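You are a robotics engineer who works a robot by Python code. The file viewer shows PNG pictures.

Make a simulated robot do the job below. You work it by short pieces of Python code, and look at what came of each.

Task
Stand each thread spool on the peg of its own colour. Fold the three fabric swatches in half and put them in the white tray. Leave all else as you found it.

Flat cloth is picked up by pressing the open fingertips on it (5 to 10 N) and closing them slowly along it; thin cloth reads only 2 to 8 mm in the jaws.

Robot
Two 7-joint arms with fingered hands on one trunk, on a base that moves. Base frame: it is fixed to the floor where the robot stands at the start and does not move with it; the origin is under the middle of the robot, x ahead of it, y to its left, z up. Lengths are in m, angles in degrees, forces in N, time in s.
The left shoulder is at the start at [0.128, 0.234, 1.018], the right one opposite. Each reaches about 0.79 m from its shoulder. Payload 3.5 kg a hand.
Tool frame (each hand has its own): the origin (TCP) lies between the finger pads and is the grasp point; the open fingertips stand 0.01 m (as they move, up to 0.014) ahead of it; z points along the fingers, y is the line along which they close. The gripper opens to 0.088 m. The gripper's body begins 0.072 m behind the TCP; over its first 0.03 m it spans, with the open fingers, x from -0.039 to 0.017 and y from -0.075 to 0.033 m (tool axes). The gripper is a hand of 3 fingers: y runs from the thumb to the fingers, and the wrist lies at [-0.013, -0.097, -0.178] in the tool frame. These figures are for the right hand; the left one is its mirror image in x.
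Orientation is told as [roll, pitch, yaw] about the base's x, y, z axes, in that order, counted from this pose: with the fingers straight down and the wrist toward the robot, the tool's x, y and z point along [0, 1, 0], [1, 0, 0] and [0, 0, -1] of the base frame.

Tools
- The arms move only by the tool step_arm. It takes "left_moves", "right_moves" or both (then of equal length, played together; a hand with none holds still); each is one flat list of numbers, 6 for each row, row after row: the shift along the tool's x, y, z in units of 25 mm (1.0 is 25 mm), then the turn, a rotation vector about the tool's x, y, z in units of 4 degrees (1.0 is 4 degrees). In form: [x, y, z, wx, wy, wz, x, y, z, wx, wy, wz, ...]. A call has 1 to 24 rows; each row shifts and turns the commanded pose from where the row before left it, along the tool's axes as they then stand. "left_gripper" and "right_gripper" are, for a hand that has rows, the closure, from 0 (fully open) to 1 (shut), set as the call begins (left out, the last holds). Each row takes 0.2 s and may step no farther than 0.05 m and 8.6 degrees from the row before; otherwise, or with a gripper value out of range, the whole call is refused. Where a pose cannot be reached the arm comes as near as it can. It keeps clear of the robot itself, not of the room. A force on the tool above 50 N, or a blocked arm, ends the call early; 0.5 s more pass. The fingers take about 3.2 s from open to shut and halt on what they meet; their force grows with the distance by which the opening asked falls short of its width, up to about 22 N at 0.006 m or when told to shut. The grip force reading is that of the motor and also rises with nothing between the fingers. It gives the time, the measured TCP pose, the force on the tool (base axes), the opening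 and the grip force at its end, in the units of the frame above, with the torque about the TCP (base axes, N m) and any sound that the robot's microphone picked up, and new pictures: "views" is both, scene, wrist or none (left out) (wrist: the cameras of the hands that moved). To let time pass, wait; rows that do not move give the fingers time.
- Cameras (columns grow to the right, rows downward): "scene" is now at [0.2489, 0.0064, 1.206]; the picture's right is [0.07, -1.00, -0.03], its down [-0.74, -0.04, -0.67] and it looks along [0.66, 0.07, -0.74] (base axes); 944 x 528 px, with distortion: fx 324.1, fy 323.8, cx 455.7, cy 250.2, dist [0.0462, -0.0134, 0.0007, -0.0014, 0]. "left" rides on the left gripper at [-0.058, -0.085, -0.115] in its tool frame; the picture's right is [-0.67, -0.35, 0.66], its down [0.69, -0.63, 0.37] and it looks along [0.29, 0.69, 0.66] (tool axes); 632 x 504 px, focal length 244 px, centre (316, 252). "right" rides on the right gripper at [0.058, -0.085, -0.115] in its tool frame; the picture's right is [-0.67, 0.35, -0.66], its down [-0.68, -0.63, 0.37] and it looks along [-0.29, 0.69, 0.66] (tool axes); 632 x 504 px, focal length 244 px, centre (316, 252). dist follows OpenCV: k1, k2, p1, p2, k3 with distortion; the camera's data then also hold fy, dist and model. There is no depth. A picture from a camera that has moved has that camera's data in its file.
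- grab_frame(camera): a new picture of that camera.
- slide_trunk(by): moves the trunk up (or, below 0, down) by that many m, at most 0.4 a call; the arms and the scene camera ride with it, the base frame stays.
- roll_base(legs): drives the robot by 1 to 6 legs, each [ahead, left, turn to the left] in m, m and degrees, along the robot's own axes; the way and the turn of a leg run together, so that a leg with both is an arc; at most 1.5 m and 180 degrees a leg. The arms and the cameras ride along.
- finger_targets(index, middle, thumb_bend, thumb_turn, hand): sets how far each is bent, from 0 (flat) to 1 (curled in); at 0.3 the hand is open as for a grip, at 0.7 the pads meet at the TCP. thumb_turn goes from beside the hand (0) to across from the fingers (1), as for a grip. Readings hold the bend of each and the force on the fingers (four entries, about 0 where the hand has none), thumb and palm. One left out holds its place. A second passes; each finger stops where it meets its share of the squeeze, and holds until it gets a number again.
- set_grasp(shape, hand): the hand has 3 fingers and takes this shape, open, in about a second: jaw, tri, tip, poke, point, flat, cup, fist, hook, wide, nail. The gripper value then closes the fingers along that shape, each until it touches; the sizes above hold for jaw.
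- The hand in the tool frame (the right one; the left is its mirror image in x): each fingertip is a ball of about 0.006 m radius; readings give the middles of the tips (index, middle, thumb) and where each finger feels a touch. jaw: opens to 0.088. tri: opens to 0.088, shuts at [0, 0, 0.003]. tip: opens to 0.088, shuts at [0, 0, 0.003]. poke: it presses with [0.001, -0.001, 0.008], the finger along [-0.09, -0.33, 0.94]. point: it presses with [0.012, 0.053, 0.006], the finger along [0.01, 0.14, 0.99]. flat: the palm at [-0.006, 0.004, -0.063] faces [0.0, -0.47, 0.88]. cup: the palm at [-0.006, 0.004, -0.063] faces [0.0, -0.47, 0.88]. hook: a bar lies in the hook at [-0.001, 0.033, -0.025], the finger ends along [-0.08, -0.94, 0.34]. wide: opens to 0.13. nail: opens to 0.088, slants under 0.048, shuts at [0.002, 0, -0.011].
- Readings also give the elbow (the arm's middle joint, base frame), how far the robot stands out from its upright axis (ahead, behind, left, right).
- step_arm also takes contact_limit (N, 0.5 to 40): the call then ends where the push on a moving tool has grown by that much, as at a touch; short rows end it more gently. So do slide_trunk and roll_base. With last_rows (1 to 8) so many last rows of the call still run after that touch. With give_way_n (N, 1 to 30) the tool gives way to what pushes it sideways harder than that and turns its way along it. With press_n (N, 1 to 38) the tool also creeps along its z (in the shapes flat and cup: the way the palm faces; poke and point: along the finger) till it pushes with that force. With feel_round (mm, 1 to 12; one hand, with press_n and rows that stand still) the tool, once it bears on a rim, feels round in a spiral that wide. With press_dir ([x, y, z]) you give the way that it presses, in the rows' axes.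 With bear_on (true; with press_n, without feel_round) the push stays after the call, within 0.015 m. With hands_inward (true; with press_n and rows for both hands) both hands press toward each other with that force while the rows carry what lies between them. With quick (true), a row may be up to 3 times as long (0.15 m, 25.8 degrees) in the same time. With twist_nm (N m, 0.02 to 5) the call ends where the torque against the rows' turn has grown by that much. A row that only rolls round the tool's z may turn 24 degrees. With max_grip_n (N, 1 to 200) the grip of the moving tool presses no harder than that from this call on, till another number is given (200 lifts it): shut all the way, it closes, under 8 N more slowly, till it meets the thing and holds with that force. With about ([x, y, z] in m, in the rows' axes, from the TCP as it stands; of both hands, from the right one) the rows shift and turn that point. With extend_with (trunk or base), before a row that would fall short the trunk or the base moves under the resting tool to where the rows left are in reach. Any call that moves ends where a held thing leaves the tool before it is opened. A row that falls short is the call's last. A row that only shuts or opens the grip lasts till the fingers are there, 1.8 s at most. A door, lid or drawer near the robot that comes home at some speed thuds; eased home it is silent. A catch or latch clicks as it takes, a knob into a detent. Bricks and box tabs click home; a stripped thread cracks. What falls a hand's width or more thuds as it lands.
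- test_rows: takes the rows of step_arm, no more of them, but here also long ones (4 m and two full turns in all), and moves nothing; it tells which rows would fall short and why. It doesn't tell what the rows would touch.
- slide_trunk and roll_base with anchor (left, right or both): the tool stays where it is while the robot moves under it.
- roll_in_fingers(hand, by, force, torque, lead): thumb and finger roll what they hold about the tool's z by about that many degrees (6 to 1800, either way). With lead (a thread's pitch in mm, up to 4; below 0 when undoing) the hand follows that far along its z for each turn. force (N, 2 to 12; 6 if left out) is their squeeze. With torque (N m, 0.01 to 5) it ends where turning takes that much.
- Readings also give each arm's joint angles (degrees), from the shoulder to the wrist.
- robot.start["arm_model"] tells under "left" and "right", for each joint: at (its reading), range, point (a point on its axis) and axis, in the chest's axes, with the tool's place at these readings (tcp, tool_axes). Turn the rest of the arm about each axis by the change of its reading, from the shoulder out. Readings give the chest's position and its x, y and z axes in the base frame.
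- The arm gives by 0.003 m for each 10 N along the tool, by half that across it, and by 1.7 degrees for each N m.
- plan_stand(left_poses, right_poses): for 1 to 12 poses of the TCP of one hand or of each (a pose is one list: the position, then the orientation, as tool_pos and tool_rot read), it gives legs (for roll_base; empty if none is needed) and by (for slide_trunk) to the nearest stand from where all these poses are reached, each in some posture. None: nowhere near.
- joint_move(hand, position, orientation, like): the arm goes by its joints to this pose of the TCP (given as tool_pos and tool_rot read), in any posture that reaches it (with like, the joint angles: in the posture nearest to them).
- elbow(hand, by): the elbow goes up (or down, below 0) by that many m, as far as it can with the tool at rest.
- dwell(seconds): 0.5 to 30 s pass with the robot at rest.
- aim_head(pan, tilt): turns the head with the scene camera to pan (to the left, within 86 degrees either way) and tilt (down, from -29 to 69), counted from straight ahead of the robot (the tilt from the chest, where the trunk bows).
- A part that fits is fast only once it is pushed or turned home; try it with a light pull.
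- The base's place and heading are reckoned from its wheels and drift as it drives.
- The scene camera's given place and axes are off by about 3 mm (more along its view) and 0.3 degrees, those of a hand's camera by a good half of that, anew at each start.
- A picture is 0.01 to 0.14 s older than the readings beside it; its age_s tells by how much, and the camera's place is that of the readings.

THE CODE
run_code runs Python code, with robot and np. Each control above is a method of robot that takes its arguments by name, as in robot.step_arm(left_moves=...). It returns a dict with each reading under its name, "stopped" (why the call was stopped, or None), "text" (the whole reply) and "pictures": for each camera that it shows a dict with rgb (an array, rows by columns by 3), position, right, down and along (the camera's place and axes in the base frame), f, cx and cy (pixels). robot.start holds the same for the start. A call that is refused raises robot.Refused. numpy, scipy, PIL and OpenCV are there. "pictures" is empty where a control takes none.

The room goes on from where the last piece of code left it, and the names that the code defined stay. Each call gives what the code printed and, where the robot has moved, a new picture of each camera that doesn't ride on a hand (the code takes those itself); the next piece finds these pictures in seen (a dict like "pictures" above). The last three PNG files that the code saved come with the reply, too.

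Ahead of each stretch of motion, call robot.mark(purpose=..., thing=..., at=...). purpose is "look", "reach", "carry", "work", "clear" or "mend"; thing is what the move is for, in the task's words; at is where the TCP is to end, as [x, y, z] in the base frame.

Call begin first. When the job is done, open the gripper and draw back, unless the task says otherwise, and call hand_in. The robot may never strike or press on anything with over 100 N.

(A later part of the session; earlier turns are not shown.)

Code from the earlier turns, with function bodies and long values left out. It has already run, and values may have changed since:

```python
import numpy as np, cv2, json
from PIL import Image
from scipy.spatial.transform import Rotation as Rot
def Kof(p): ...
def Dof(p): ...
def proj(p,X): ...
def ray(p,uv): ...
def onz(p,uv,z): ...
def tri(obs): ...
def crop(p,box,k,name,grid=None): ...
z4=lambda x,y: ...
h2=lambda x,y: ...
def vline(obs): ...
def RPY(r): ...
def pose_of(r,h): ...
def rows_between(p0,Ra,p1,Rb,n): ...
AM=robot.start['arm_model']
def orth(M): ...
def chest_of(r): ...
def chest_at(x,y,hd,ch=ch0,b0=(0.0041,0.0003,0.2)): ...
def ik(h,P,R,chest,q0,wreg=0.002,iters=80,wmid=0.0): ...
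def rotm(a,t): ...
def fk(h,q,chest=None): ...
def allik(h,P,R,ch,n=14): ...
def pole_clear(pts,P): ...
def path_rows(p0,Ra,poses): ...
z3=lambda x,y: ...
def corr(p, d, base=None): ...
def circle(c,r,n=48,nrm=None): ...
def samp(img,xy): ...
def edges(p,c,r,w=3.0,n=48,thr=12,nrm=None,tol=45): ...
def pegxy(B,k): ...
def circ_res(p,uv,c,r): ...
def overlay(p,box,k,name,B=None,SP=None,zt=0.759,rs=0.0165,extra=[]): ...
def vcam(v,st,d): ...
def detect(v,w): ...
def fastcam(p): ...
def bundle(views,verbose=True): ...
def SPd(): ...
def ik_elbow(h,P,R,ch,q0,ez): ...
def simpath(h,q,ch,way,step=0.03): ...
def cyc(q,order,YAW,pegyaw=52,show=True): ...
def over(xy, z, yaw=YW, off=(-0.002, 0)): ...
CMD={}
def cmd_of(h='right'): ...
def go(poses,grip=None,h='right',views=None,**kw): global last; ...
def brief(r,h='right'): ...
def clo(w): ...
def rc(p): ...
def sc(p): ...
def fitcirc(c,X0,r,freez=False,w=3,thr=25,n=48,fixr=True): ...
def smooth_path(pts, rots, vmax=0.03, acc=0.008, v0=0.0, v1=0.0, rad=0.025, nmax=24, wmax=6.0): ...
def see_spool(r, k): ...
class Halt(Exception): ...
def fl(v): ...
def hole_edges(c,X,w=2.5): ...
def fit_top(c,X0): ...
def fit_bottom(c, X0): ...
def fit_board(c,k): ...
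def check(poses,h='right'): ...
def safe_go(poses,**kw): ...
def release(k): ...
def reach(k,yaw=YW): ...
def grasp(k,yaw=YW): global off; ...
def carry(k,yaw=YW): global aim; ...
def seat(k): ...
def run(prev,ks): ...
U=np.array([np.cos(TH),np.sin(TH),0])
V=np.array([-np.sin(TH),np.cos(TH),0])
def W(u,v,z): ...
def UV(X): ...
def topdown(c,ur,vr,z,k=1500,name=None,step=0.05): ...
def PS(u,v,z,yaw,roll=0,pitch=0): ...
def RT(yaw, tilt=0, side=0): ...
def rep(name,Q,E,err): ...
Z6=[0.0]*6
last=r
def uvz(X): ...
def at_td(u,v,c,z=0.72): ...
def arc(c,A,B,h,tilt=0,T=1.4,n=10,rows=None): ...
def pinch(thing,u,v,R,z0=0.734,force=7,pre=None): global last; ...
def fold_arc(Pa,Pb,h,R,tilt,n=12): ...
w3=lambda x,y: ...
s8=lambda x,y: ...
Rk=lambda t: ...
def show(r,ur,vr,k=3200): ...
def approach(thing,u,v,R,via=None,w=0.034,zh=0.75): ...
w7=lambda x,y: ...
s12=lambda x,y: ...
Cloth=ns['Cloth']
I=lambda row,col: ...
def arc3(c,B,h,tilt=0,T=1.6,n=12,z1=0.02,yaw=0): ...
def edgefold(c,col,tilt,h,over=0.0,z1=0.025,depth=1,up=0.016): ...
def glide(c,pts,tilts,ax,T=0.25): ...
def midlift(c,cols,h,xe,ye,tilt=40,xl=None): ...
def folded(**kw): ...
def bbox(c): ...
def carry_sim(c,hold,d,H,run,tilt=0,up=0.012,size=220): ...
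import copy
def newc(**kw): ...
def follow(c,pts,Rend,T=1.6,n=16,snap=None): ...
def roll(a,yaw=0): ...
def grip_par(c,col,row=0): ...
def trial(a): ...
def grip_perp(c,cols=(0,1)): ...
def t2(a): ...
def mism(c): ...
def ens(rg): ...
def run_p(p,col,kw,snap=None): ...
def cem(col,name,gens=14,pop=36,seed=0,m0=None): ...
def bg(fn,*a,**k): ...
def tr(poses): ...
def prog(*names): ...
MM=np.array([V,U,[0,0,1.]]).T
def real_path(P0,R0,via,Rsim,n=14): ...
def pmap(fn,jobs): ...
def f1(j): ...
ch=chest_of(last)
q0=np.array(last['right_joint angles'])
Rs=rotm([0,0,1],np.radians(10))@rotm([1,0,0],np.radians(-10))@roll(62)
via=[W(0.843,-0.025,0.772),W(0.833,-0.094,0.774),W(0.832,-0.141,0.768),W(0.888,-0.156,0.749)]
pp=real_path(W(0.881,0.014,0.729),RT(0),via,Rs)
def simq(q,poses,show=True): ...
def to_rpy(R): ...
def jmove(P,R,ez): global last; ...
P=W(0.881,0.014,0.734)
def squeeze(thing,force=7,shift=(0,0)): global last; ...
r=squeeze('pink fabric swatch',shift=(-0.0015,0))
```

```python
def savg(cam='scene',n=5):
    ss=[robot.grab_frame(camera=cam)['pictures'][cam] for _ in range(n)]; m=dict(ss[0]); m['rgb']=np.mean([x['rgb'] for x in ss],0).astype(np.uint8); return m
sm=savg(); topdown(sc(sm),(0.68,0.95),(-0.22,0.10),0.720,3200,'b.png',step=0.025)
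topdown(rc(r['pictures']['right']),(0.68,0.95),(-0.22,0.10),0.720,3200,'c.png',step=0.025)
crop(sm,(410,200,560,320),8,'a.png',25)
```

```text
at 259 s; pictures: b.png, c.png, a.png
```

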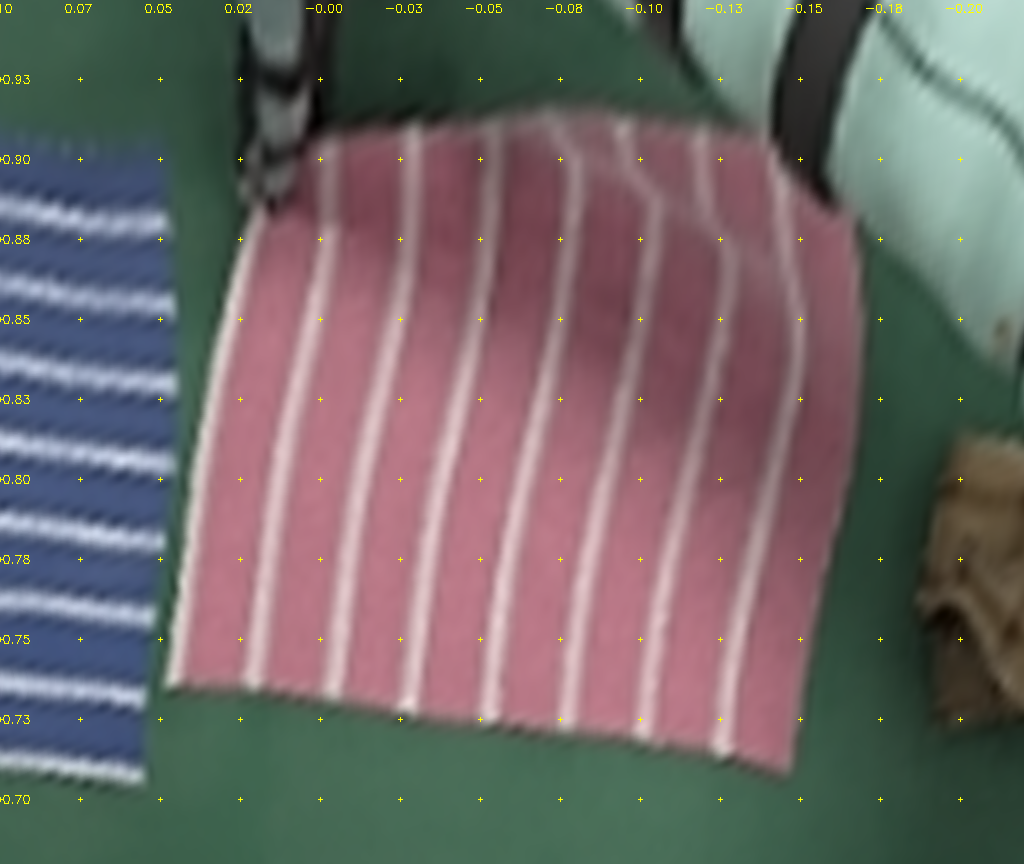

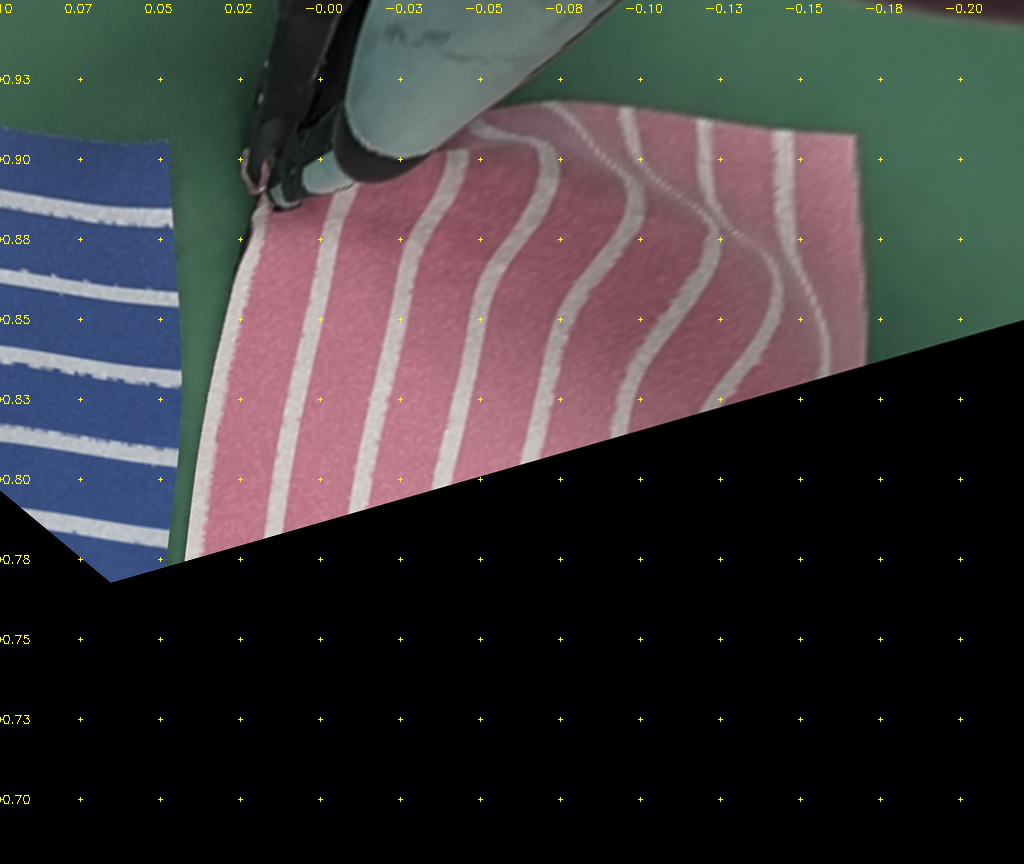

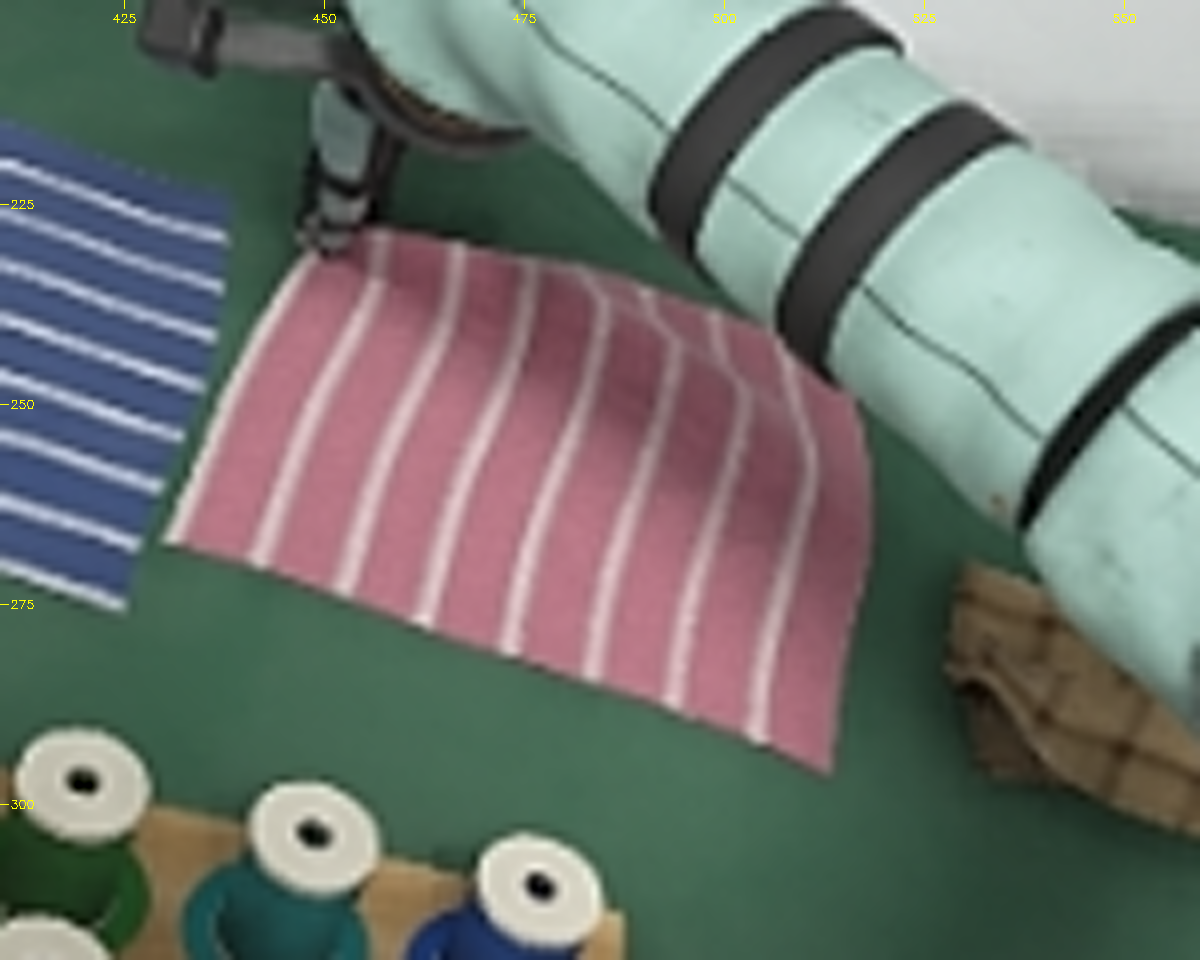

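```python
c=newc(); print([k for k in c.__dict__])
def real_pinch(c,dth=0.032,df=0.010,up=0.018):
    ix=[I(0,0),I(0,1),I(0,2)]
    c.pleat(ix,[],up=0.0); c.keep(ix); l0=c.loc.copy()
    for t in np.linspace(0,1,21)[1:]:
        a=l0[0]+[0,-df*t,0]; b=l0[2]+[0,dth*t,0]; h=np.sqrt(max(0.025**2-(np.linalg.norm(a-b)/2)**2,0))
        c.loc=np.array([a,(a+b)/2+[0,0,h],b]); c.move(c.P,t=0.05)
    c.move(c.P,t=0.2)
def hmap(c,size=400):
    from scipy.ndimage import zoom
    X=c.x.reshape(9,9,3); im=np.full((size,size,3),60,np.uint8)
    f=lambda p:(int((0.25-p[0])/0.3*size),int((0.25-p[1])/0.3*size))
    for i in range(9):
        for j in range(9):
            if j<8: cv2.line(im,f(X[i,j]),f(X[i,j+1]),(200,200,200),1)
            z=X[i,j,2]; cv2.putText(im,'%d'%round(z*1000),f(X[i,j]),0,0.4,(255,255,0) if z<0.006 else (255,80,80),1)
    return im
ims=[]
for flip in (True,False):
    row=[]
    for bl in (0.015,0.03,0.05):
        c=newc(flip=flip,bl=bl); x0=c.x.copy(); real_pinch(c); d=(c.x-x0)*1000
        print(flip,bl,'near-left (du,dv)',d[I(0,8)][[1,0]].round(),'near-right',d[I(8,8)][[1,0]].round(),'far-right',d[I(8,0)][[1,0]].round()); row.append(hmap(c))
    ims.append(np.hstack(row))
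Image.fromarray(np.vstack(ims)).save('a.png')
```

```text
['ks', 'kdiag', 'damp', 'balls', 'n', 'mu', 'muc', 'th', 'rest', 'x', 'v', 'T', 'G', 'L', 'Q', 'S', 'ok', 'held', 'k', 'floor', 'pi', 'pj', 'sg', 'L0', 'D', 'K']
True 0.015 near-left (du,dv) [10.  4.] near-right [0. 0.] far-right [0. 0.]
True 0.03 near-left (du,dv) [10.  4.] near-right [0. 0.] far-right [0. 0.]
<string>:46: RuntimeWarning: overflow encountered in multiply
<string>:47: RuntimeWarning: invalid value encountered in multiply
True 0.05 near-left (du,dv) [nan nan] near-right [nan nan] far-right [nan nan]
Traceback (most recent call last):
  File "code87", line 24, in <module>
    print(flip,bl,'near-left (du,dv)',d[I(0,8)][[1,0]].round(),'near-right',d[I(8,8)][[1,0]].round(),'far-right',d[I(8,0)][[1,0]].round()); row.append(hmap(c))
                                                                                                                                                       ~~~~^^^
  File "code87", line 16, in hmap
    if j<8: cv2.line(im,f(X[i,j]),f(X[i,j+1]),(200,200,200),1)
                        ~^^^^^^^^
  File "code87", line 13, in <lambda>
    f=lambda p:(int((0.25-p[0])/0.3*size),int((0.25-p[1])/0.3*size))
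                ~~~^^^^^^^^^^^^^^^^^^^^^^
ValueError: cannot convert float NaN to integer
at 259 s; pictures: none, as the robot has not moved
```

```python
c=newc(); ix=[I(0,0),I(0,1),I(0,2)]; c.pleat(ix,[],up=0.0); c.keep(ix); print(c.held,ix,c.loc,c.P,c.x[ix])
import dis
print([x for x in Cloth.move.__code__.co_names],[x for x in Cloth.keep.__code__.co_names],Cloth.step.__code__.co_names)
dis.dis(Cloth.move)
```

```text
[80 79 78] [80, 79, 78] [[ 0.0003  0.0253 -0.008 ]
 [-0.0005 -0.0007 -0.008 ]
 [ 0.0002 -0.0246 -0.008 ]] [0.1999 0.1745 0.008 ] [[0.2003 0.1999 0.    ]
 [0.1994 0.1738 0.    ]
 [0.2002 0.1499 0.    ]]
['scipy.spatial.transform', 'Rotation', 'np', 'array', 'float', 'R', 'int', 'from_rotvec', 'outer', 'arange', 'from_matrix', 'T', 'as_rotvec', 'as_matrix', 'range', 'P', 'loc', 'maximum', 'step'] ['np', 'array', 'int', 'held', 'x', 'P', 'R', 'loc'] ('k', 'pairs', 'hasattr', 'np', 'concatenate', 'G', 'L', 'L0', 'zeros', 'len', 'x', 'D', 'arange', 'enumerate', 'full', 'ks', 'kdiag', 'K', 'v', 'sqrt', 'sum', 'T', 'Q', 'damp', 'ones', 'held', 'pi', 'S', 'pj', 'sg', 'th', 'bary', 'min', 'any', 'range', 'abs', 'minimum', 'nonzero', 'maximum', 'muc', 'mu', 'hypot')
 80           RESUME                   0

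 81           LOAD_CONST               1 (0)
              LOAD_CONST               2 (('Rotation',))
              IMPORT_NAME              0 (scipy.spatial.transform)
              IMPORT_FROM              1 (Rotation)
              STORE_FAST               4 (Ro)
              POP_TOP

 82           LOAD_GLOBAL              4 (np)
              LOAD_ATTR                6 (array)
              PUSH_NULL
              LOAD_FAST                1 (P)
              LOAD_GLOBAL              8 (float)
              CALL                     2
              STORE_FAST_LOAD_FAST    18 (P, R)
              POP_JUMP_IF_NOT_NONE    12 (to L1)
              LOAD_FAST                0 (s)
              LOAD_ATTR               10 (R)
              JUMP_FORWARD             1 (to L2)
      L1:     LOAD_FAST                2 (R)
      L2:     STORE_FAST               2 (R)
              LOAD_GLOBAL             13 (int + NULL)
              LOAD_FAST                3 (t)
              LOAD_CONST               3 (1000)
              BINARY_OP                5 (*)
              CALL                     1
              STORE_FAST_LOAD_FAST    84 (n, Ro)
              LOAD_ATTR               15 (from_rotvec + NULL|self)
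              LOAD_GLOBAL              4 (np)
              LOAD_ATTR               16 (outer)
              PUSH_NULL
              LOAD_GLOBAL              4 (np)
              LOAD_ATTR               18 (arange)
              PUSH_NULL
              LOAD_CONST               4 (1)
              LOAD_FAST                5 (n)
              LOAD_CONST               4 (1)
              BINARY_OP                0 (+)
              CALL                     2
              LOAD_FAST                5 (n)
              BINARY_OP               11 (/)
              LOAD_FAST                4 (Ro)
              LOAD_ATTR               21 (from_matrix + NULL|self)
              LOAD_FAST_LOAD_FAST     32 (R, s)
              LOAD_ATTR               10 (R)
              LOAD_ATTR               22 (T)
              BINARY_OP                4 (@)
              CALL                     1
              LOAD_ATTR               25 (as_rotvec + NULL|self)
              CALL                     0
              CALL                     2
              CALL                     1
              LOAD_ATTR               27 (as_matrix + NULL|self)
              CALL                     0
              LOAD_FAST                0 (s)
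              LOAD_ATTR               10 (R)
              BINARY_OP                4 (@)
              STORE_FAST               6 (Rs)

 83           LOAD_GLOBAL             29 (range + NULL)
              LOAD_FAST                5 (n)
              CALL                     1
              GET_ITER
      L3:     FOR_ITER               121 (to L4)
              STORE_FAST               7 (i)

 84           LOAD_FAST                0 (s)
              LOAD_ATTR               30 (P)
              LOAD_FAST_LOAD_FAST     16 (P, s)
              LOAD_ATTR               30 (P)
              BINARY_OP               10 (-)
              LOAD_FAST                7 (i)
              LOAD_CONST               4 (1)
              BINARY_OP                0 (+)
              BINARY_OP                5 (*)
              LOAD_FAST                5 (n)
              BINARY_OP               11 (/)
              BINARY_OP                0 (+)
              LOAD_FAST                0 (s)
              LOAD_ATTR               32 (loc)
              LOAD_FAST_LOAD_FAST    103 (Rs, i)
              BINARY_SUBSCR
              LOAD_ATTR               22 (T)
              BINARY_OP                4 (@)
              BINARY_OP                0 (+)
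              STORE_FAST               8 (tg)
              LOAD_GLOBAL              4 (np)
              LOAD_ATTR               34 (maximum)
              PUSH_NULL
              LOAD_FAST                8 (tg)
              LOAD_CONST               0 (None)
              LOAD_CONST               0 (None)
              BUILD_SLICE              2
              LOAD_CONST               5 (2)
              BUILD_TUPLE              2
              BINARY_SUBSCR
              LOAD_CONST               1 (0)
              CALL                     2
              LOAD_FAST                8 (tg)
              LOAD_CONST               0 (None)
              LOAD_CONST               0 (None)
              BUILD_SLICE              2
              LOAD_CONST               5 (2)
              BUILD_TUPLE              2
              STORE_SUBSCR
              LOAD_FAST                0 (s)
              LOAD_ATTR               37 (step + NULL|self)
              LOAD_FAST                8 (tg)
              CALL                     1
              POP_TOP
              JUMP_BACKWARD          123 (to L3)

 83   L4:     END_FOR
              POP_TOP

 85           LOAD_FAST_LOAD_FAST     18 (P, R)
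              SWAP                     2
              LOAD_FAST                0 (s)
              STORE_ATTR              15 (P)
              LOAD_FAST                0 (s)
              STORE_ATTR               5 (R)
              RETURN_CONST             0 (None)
at 259 s; pictures: none, as the robot has not moved
```

```python
ims=[]
for flip in (True,False):
    row=[]
    for bl,mu in ((0.015,1.0),(0.028,1.0),(0.028,0.4)):
        c=newc(flip=flip,bl=bl,mu=mu); x0=c.x.copy(); real_pinch(c); d=(c.x-x0)*1000
        print(flip,bl,mu,'near-left (du,dv)',d[I(0,8)][[1,0]].round(),'near-right',d[I(8,8)][[1,0]].round(),'far-right',d[I(8,0)][[1,0]].round(),d[[I(0,k) for k in range(9)],1].round())
        cc=copy.copy(c); cc.x=c.x[:,[1,0,2]].reshape(9,9,3).transpose(1,0,2).reshape(-1,3); row.append(hmap(cc))
    ims.append(np.hstack(row))
Image.fromarray(np.vstack(ims)).save('a.png')
```

```text
True 0.015 1.0 near-left (du,dv) [10.  4.] near-right [0. 0.] far-right [0. 0.] [-10.  12.  32.  24.  19.  15.  13.  11.  10.]
True 0.028 1.0 near-left (du,dv) [10.  4.] near-right [0. 0.] far-right [0. 0.] [-10.  12.  32.  24.  19.  15.  12.  11.  10.]
True 0.028 0.4 near-left (du,dv) [21. 12.] near-right [ 0. 11.] far-right [ 0. -3.] [-10.  12.  32.  28.  25.  23.  22.  21.  21.]
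False 0.015 1.0 near-left (du,dv) [23.  9.] near-right [ 0. 10.] far-right [0. 0.] [-10.  12.  32.  27.  25.  24.  23.  23.  23.]
False 0.028 1.0 near-left (du,dv) [22.  8.] near-right [0. 9.] far-right [0. 0.] [-10.  12.  32.  27.  25.  23.  23.  22.  22.]
False 0.028 0.4 near-left (du,dv) [29. 18.] near-right [ 1. 19.] far-right [ 0. -0.] [-10.  12.  32.  30.  29.  29.  29.  29.  29.]
at 259 s; pictures: a.png
```

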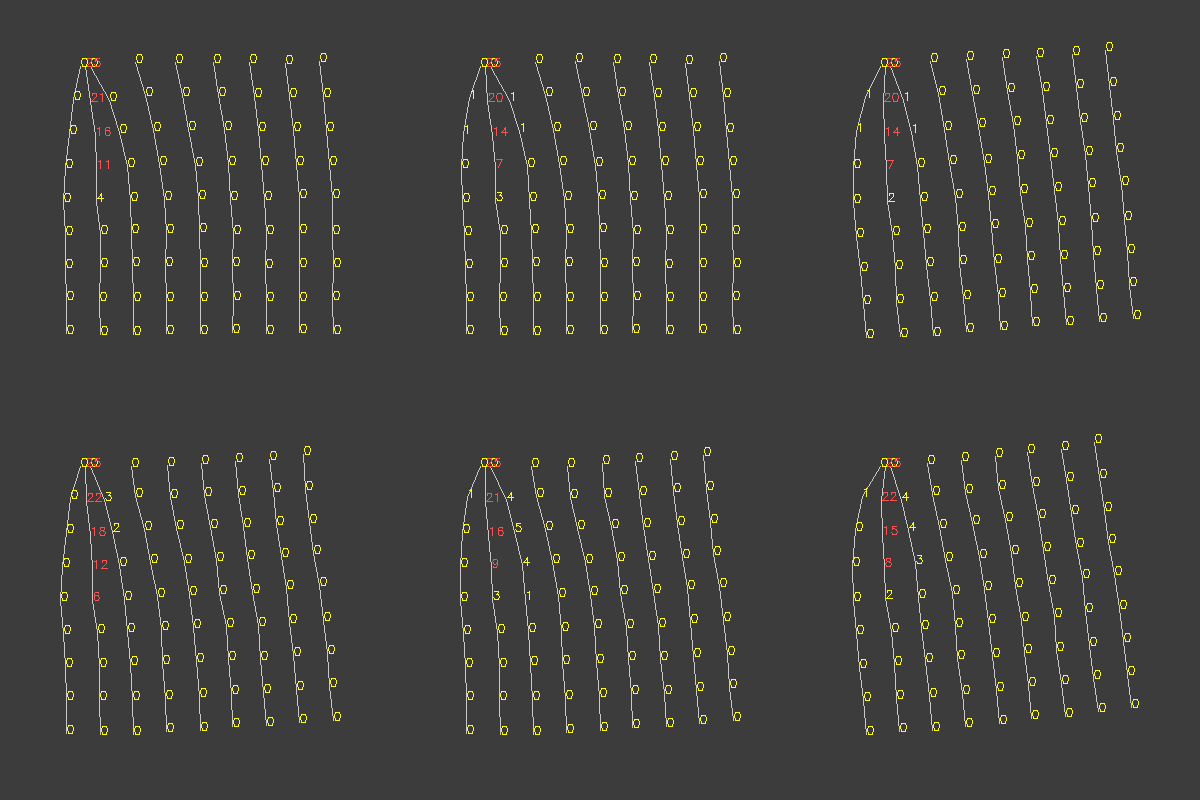

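```python
O=np.array([0.708,-0.147]); ey=np.array([0.994,-0.11]); ex=np.array([0.11,0.994])
def S2R(x,y,z): q=O+x*ex+y*ey; return W(q[0]-0.007,q[1],0.716+z)
Rs=rotm([0,0,1],np.radians(10))@rotm([1,0,0],np.radians(-10))@roll(62)
via=[S2R(0.149,0.142,0.054),S2R(0.085,0.127,0.06),S2R(0.04,0.133,0.048),S2R(0.0175,0.182,0.033)]
pp=real_path(CMD['right'][0],RT(0),via,Rs,n=15)
mg,er,E,Q,t=check(pp); print(mg,er,t,uvz(E[E[:,2].argmin()]))
for P,R in pp: print(uvz(P))
robot.mark(purpose='work',thing='fold pink fabric swatch',at=fl(pp[-1][0]))
r=go(pp[:11],views='both'); brief(r); show(r,(0.68,0.95),(-0.22,0.10))
```

```text
50.67720241201153 9.350868798008099e-08 every row is in reach [ 0.4784 -0.273   0.8472]
[0.8764 0.011  0.7339]
[0.8724 0.0063 0.7436]
[ 0.8674 -0.0002  0.7547]
[ 0.8616 -0.0091  0.7655]
[ 0.8551 -0.0214  0.7738]
[ 0.8482 -0.0374  0.778 ]
[ 0.8418 -0.0563  0.7785]
[ 0.8365 -0.0768  0.7759]
[ 0.8335 -0.097   0.7716]
[ 0.8348 -0.1146  0.7665]
[ 0.8418 -0.1277  0.7617]
[ 0.8529 -0.1365  0.7574]
[ 0.8651 -0.1426  0.7539]
[ 0.8759 -0.1468  0.751 ]
[ 0.8838 -0.1496  0.749 ]
t 261.5 stop None pos [0.8511, -0.0226, 0.76] [49.1, 7.2, -1.7] err [-0.  -0.7 -1.7] F [-0.4, 0.6, -0.6] w 0.0055 gf 22.3 [0.1, 0.0, 0.0, 0.1, 0.0, 0.0] 
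   q [-12.8, 50.4, 53.4, 79.1, 97.9, -59.1, 50.8] elb [0.487, -0.246, 0.857] tips [[0.0056, 0.0138, 0.0017], [-0.0106, 0.0124, 0.0027], [-0.0019, 0.0072, -0.0004]]
at 262 s; pictures: scene, c.png, b.png, a.png
```

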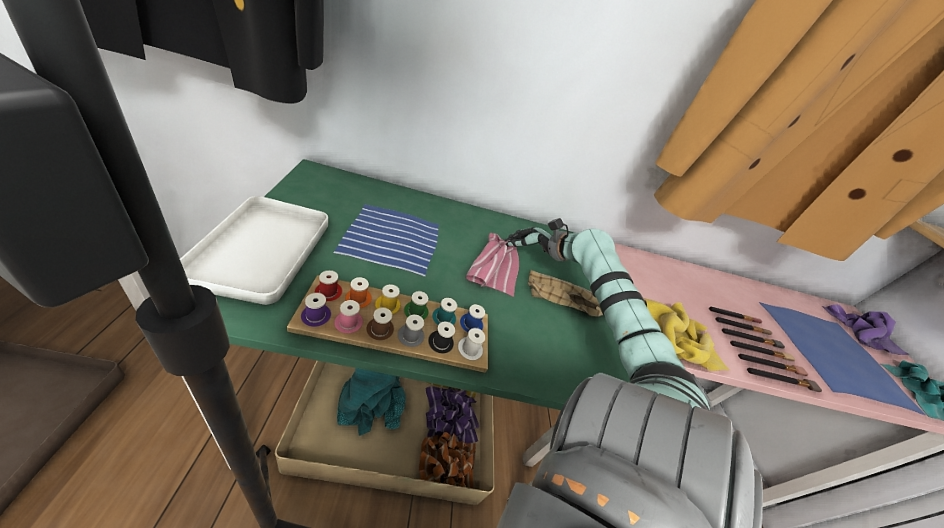

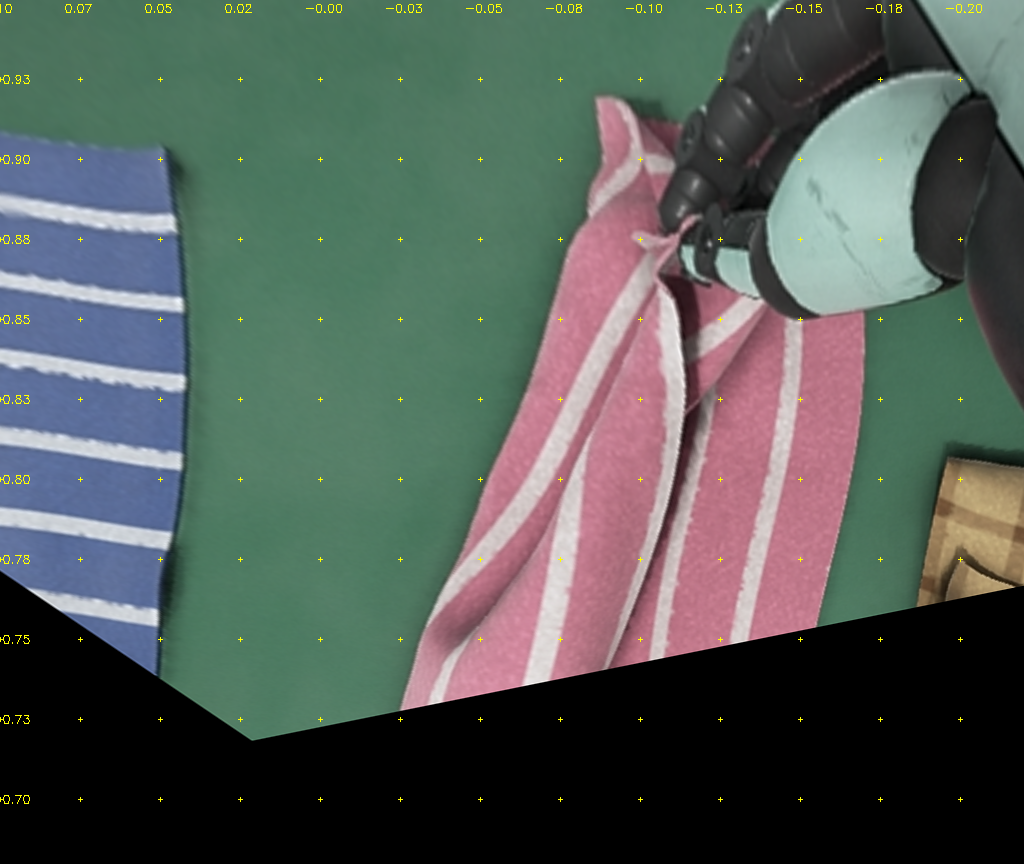

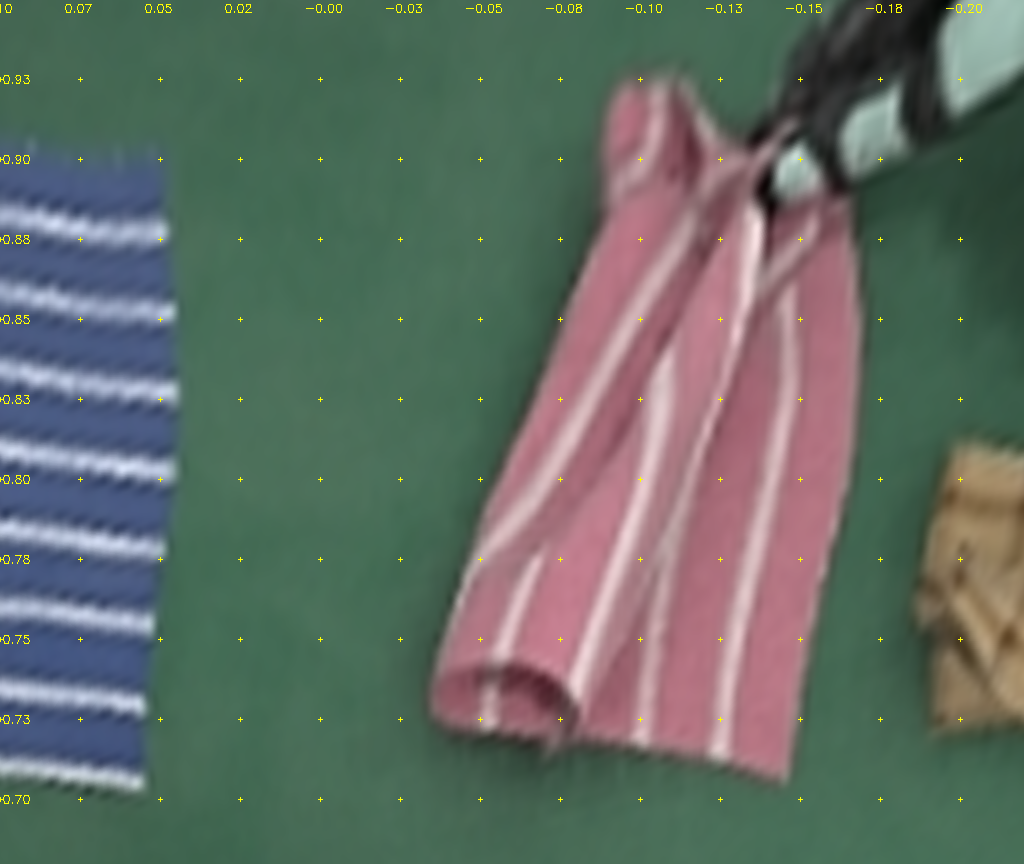

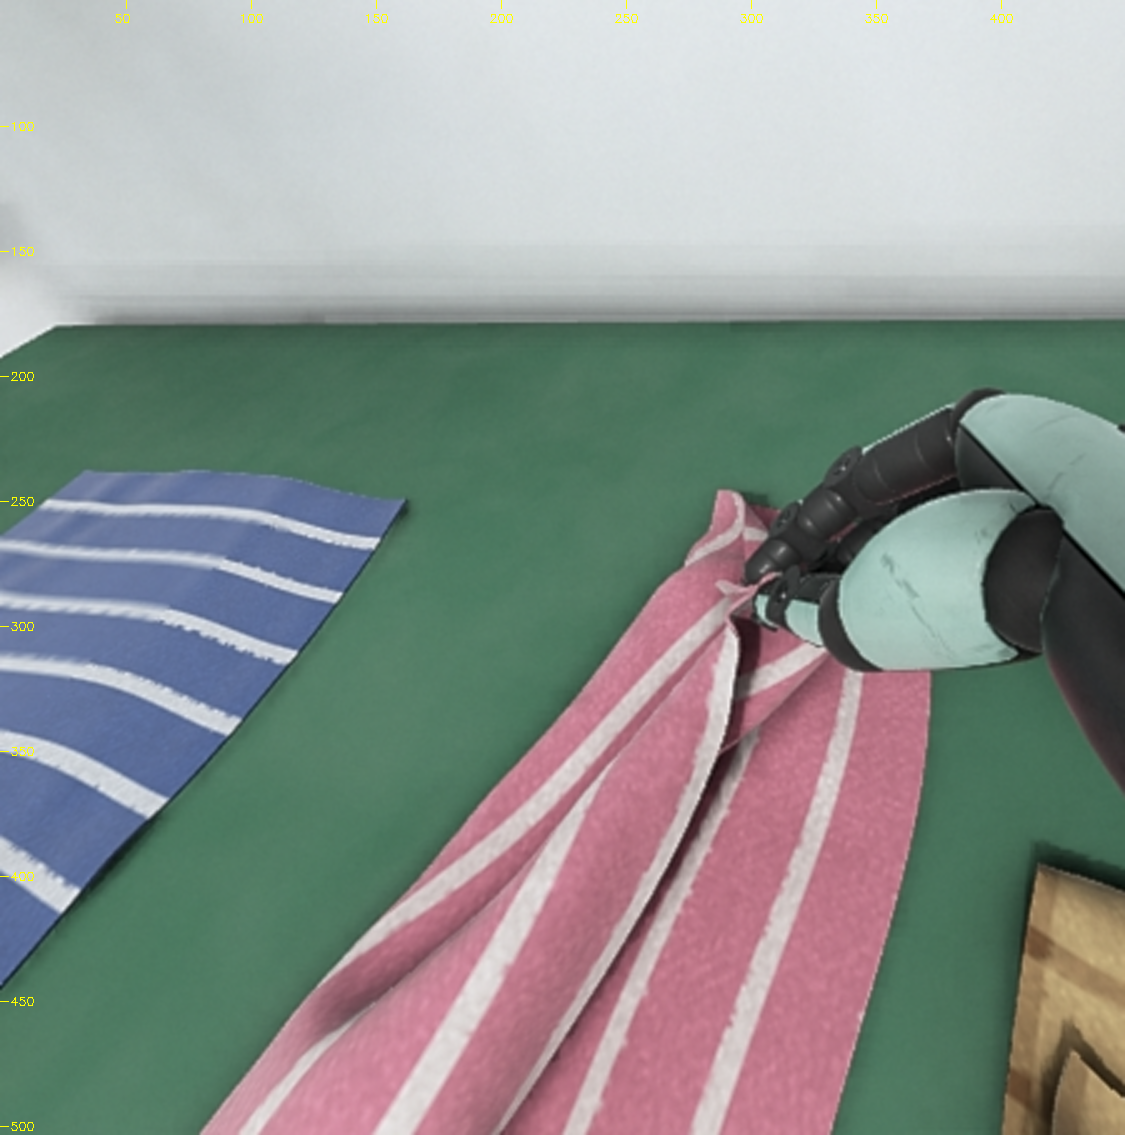

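```python
sm=savg(); wm=savg('right',4)
crop(sm,(450,215,550,305),11,'b.png',25); crop(wm,(190,220,400,504),4.5,'a.png',25)
```

```text
at 262 s; pictures: b.png, a.png
```

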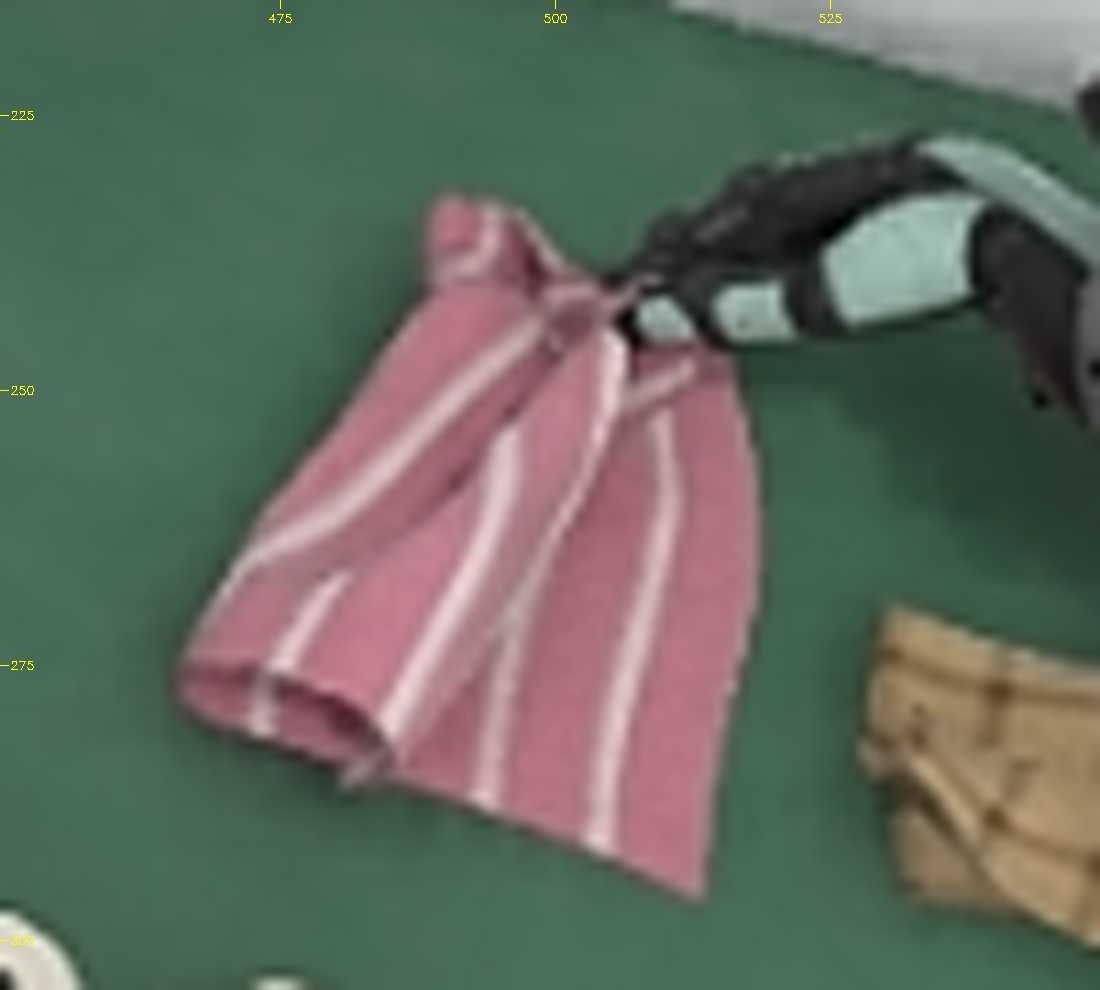

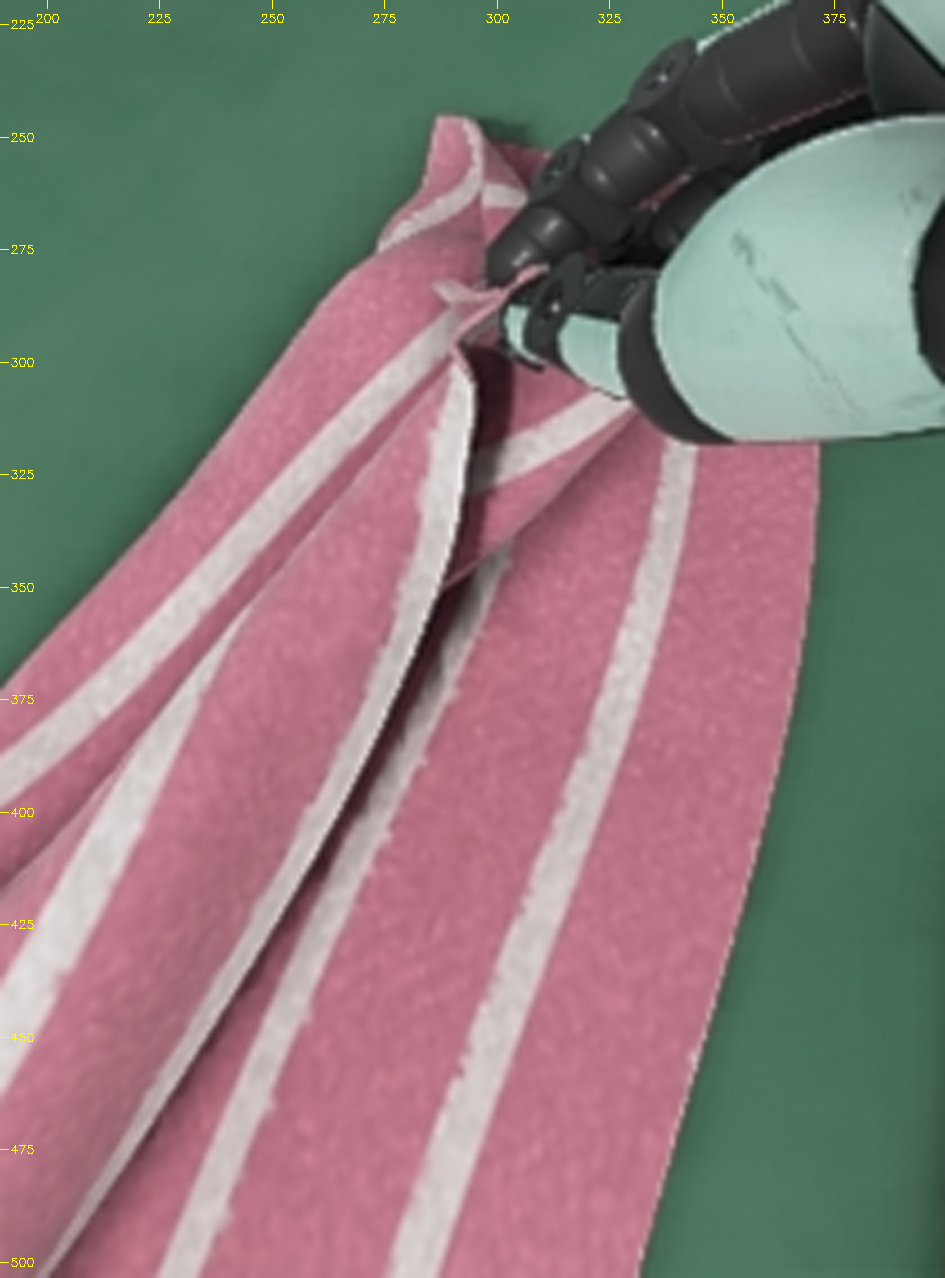

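```python
def RS(ro,yaw=0,pitch=0): return MM@(rotm([0,0,1],np.radians(yaw))@rotm([1,0,0],np.radians(pitch))@roll(ro))@MM.T@RT(0)
p0,Ra=CMD['right']
pp=smooth_path([p0,W(0.862,-0.112,0.80),W(0.883,-0.085,0.818)],[(0,Ra),(1,RS(78,10,-14))],vmax=0.025,acc=0.008,rad=0.03)
mg,er,E,Q,t=check(pp); print(len(pp),mg,er,t,uvz(E[E[:,2].argmin()]),Q[-1].round(0),'wrist',uvz(pp[-1][0]+pp[-1][1]@[-0.013,-0.097,-0.178]))
if mg<5 or 'every' not in t: raise Halt('x')
robot.mark(purpose='work',thing='fold pink fabric swatch',at=fl(pp[-1][0]))
r=go(pp,views='both'); brief(r)
sm=savg(); crop(sm,(440,195,560,305),9,'b.png',25); crop(r['pictures']['right'],(100,200,450,504),3.5,'a.png',25)
```

```text
10 53.15229057862779 1.295734139478926e-07 every row is in reach [ 0.4786 -0.2619  0.8337] [ -0.  50.  56.  70. 110. -55.  54.] wrist [ 0.7654 -0.2438  0.865 ]
t 264.1 stop None pos [0.8864, 0.0258, 0.8166] [78.0, 14.2, -2.8] err [-0.3  0.2 -1.4] F [0.0, 1.4, -1.3] w 0.0055 gf 22.1 [0.0, 0.0, 0.1, 0.0, 0.1, 0.1] 
   q [-0.4, 49.5, 55.9, 70.3, 110.6, -55.3, 53.6] elb [0.507, -0.2, 0.834] tips [[0.0056, 0.0138, 0.0017], [-0.0106, 0.0124, 0.0027], [-0.0008, 0.0075, -0.0009]]
at 264 s; pictures: scene, b.png, a.png
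```

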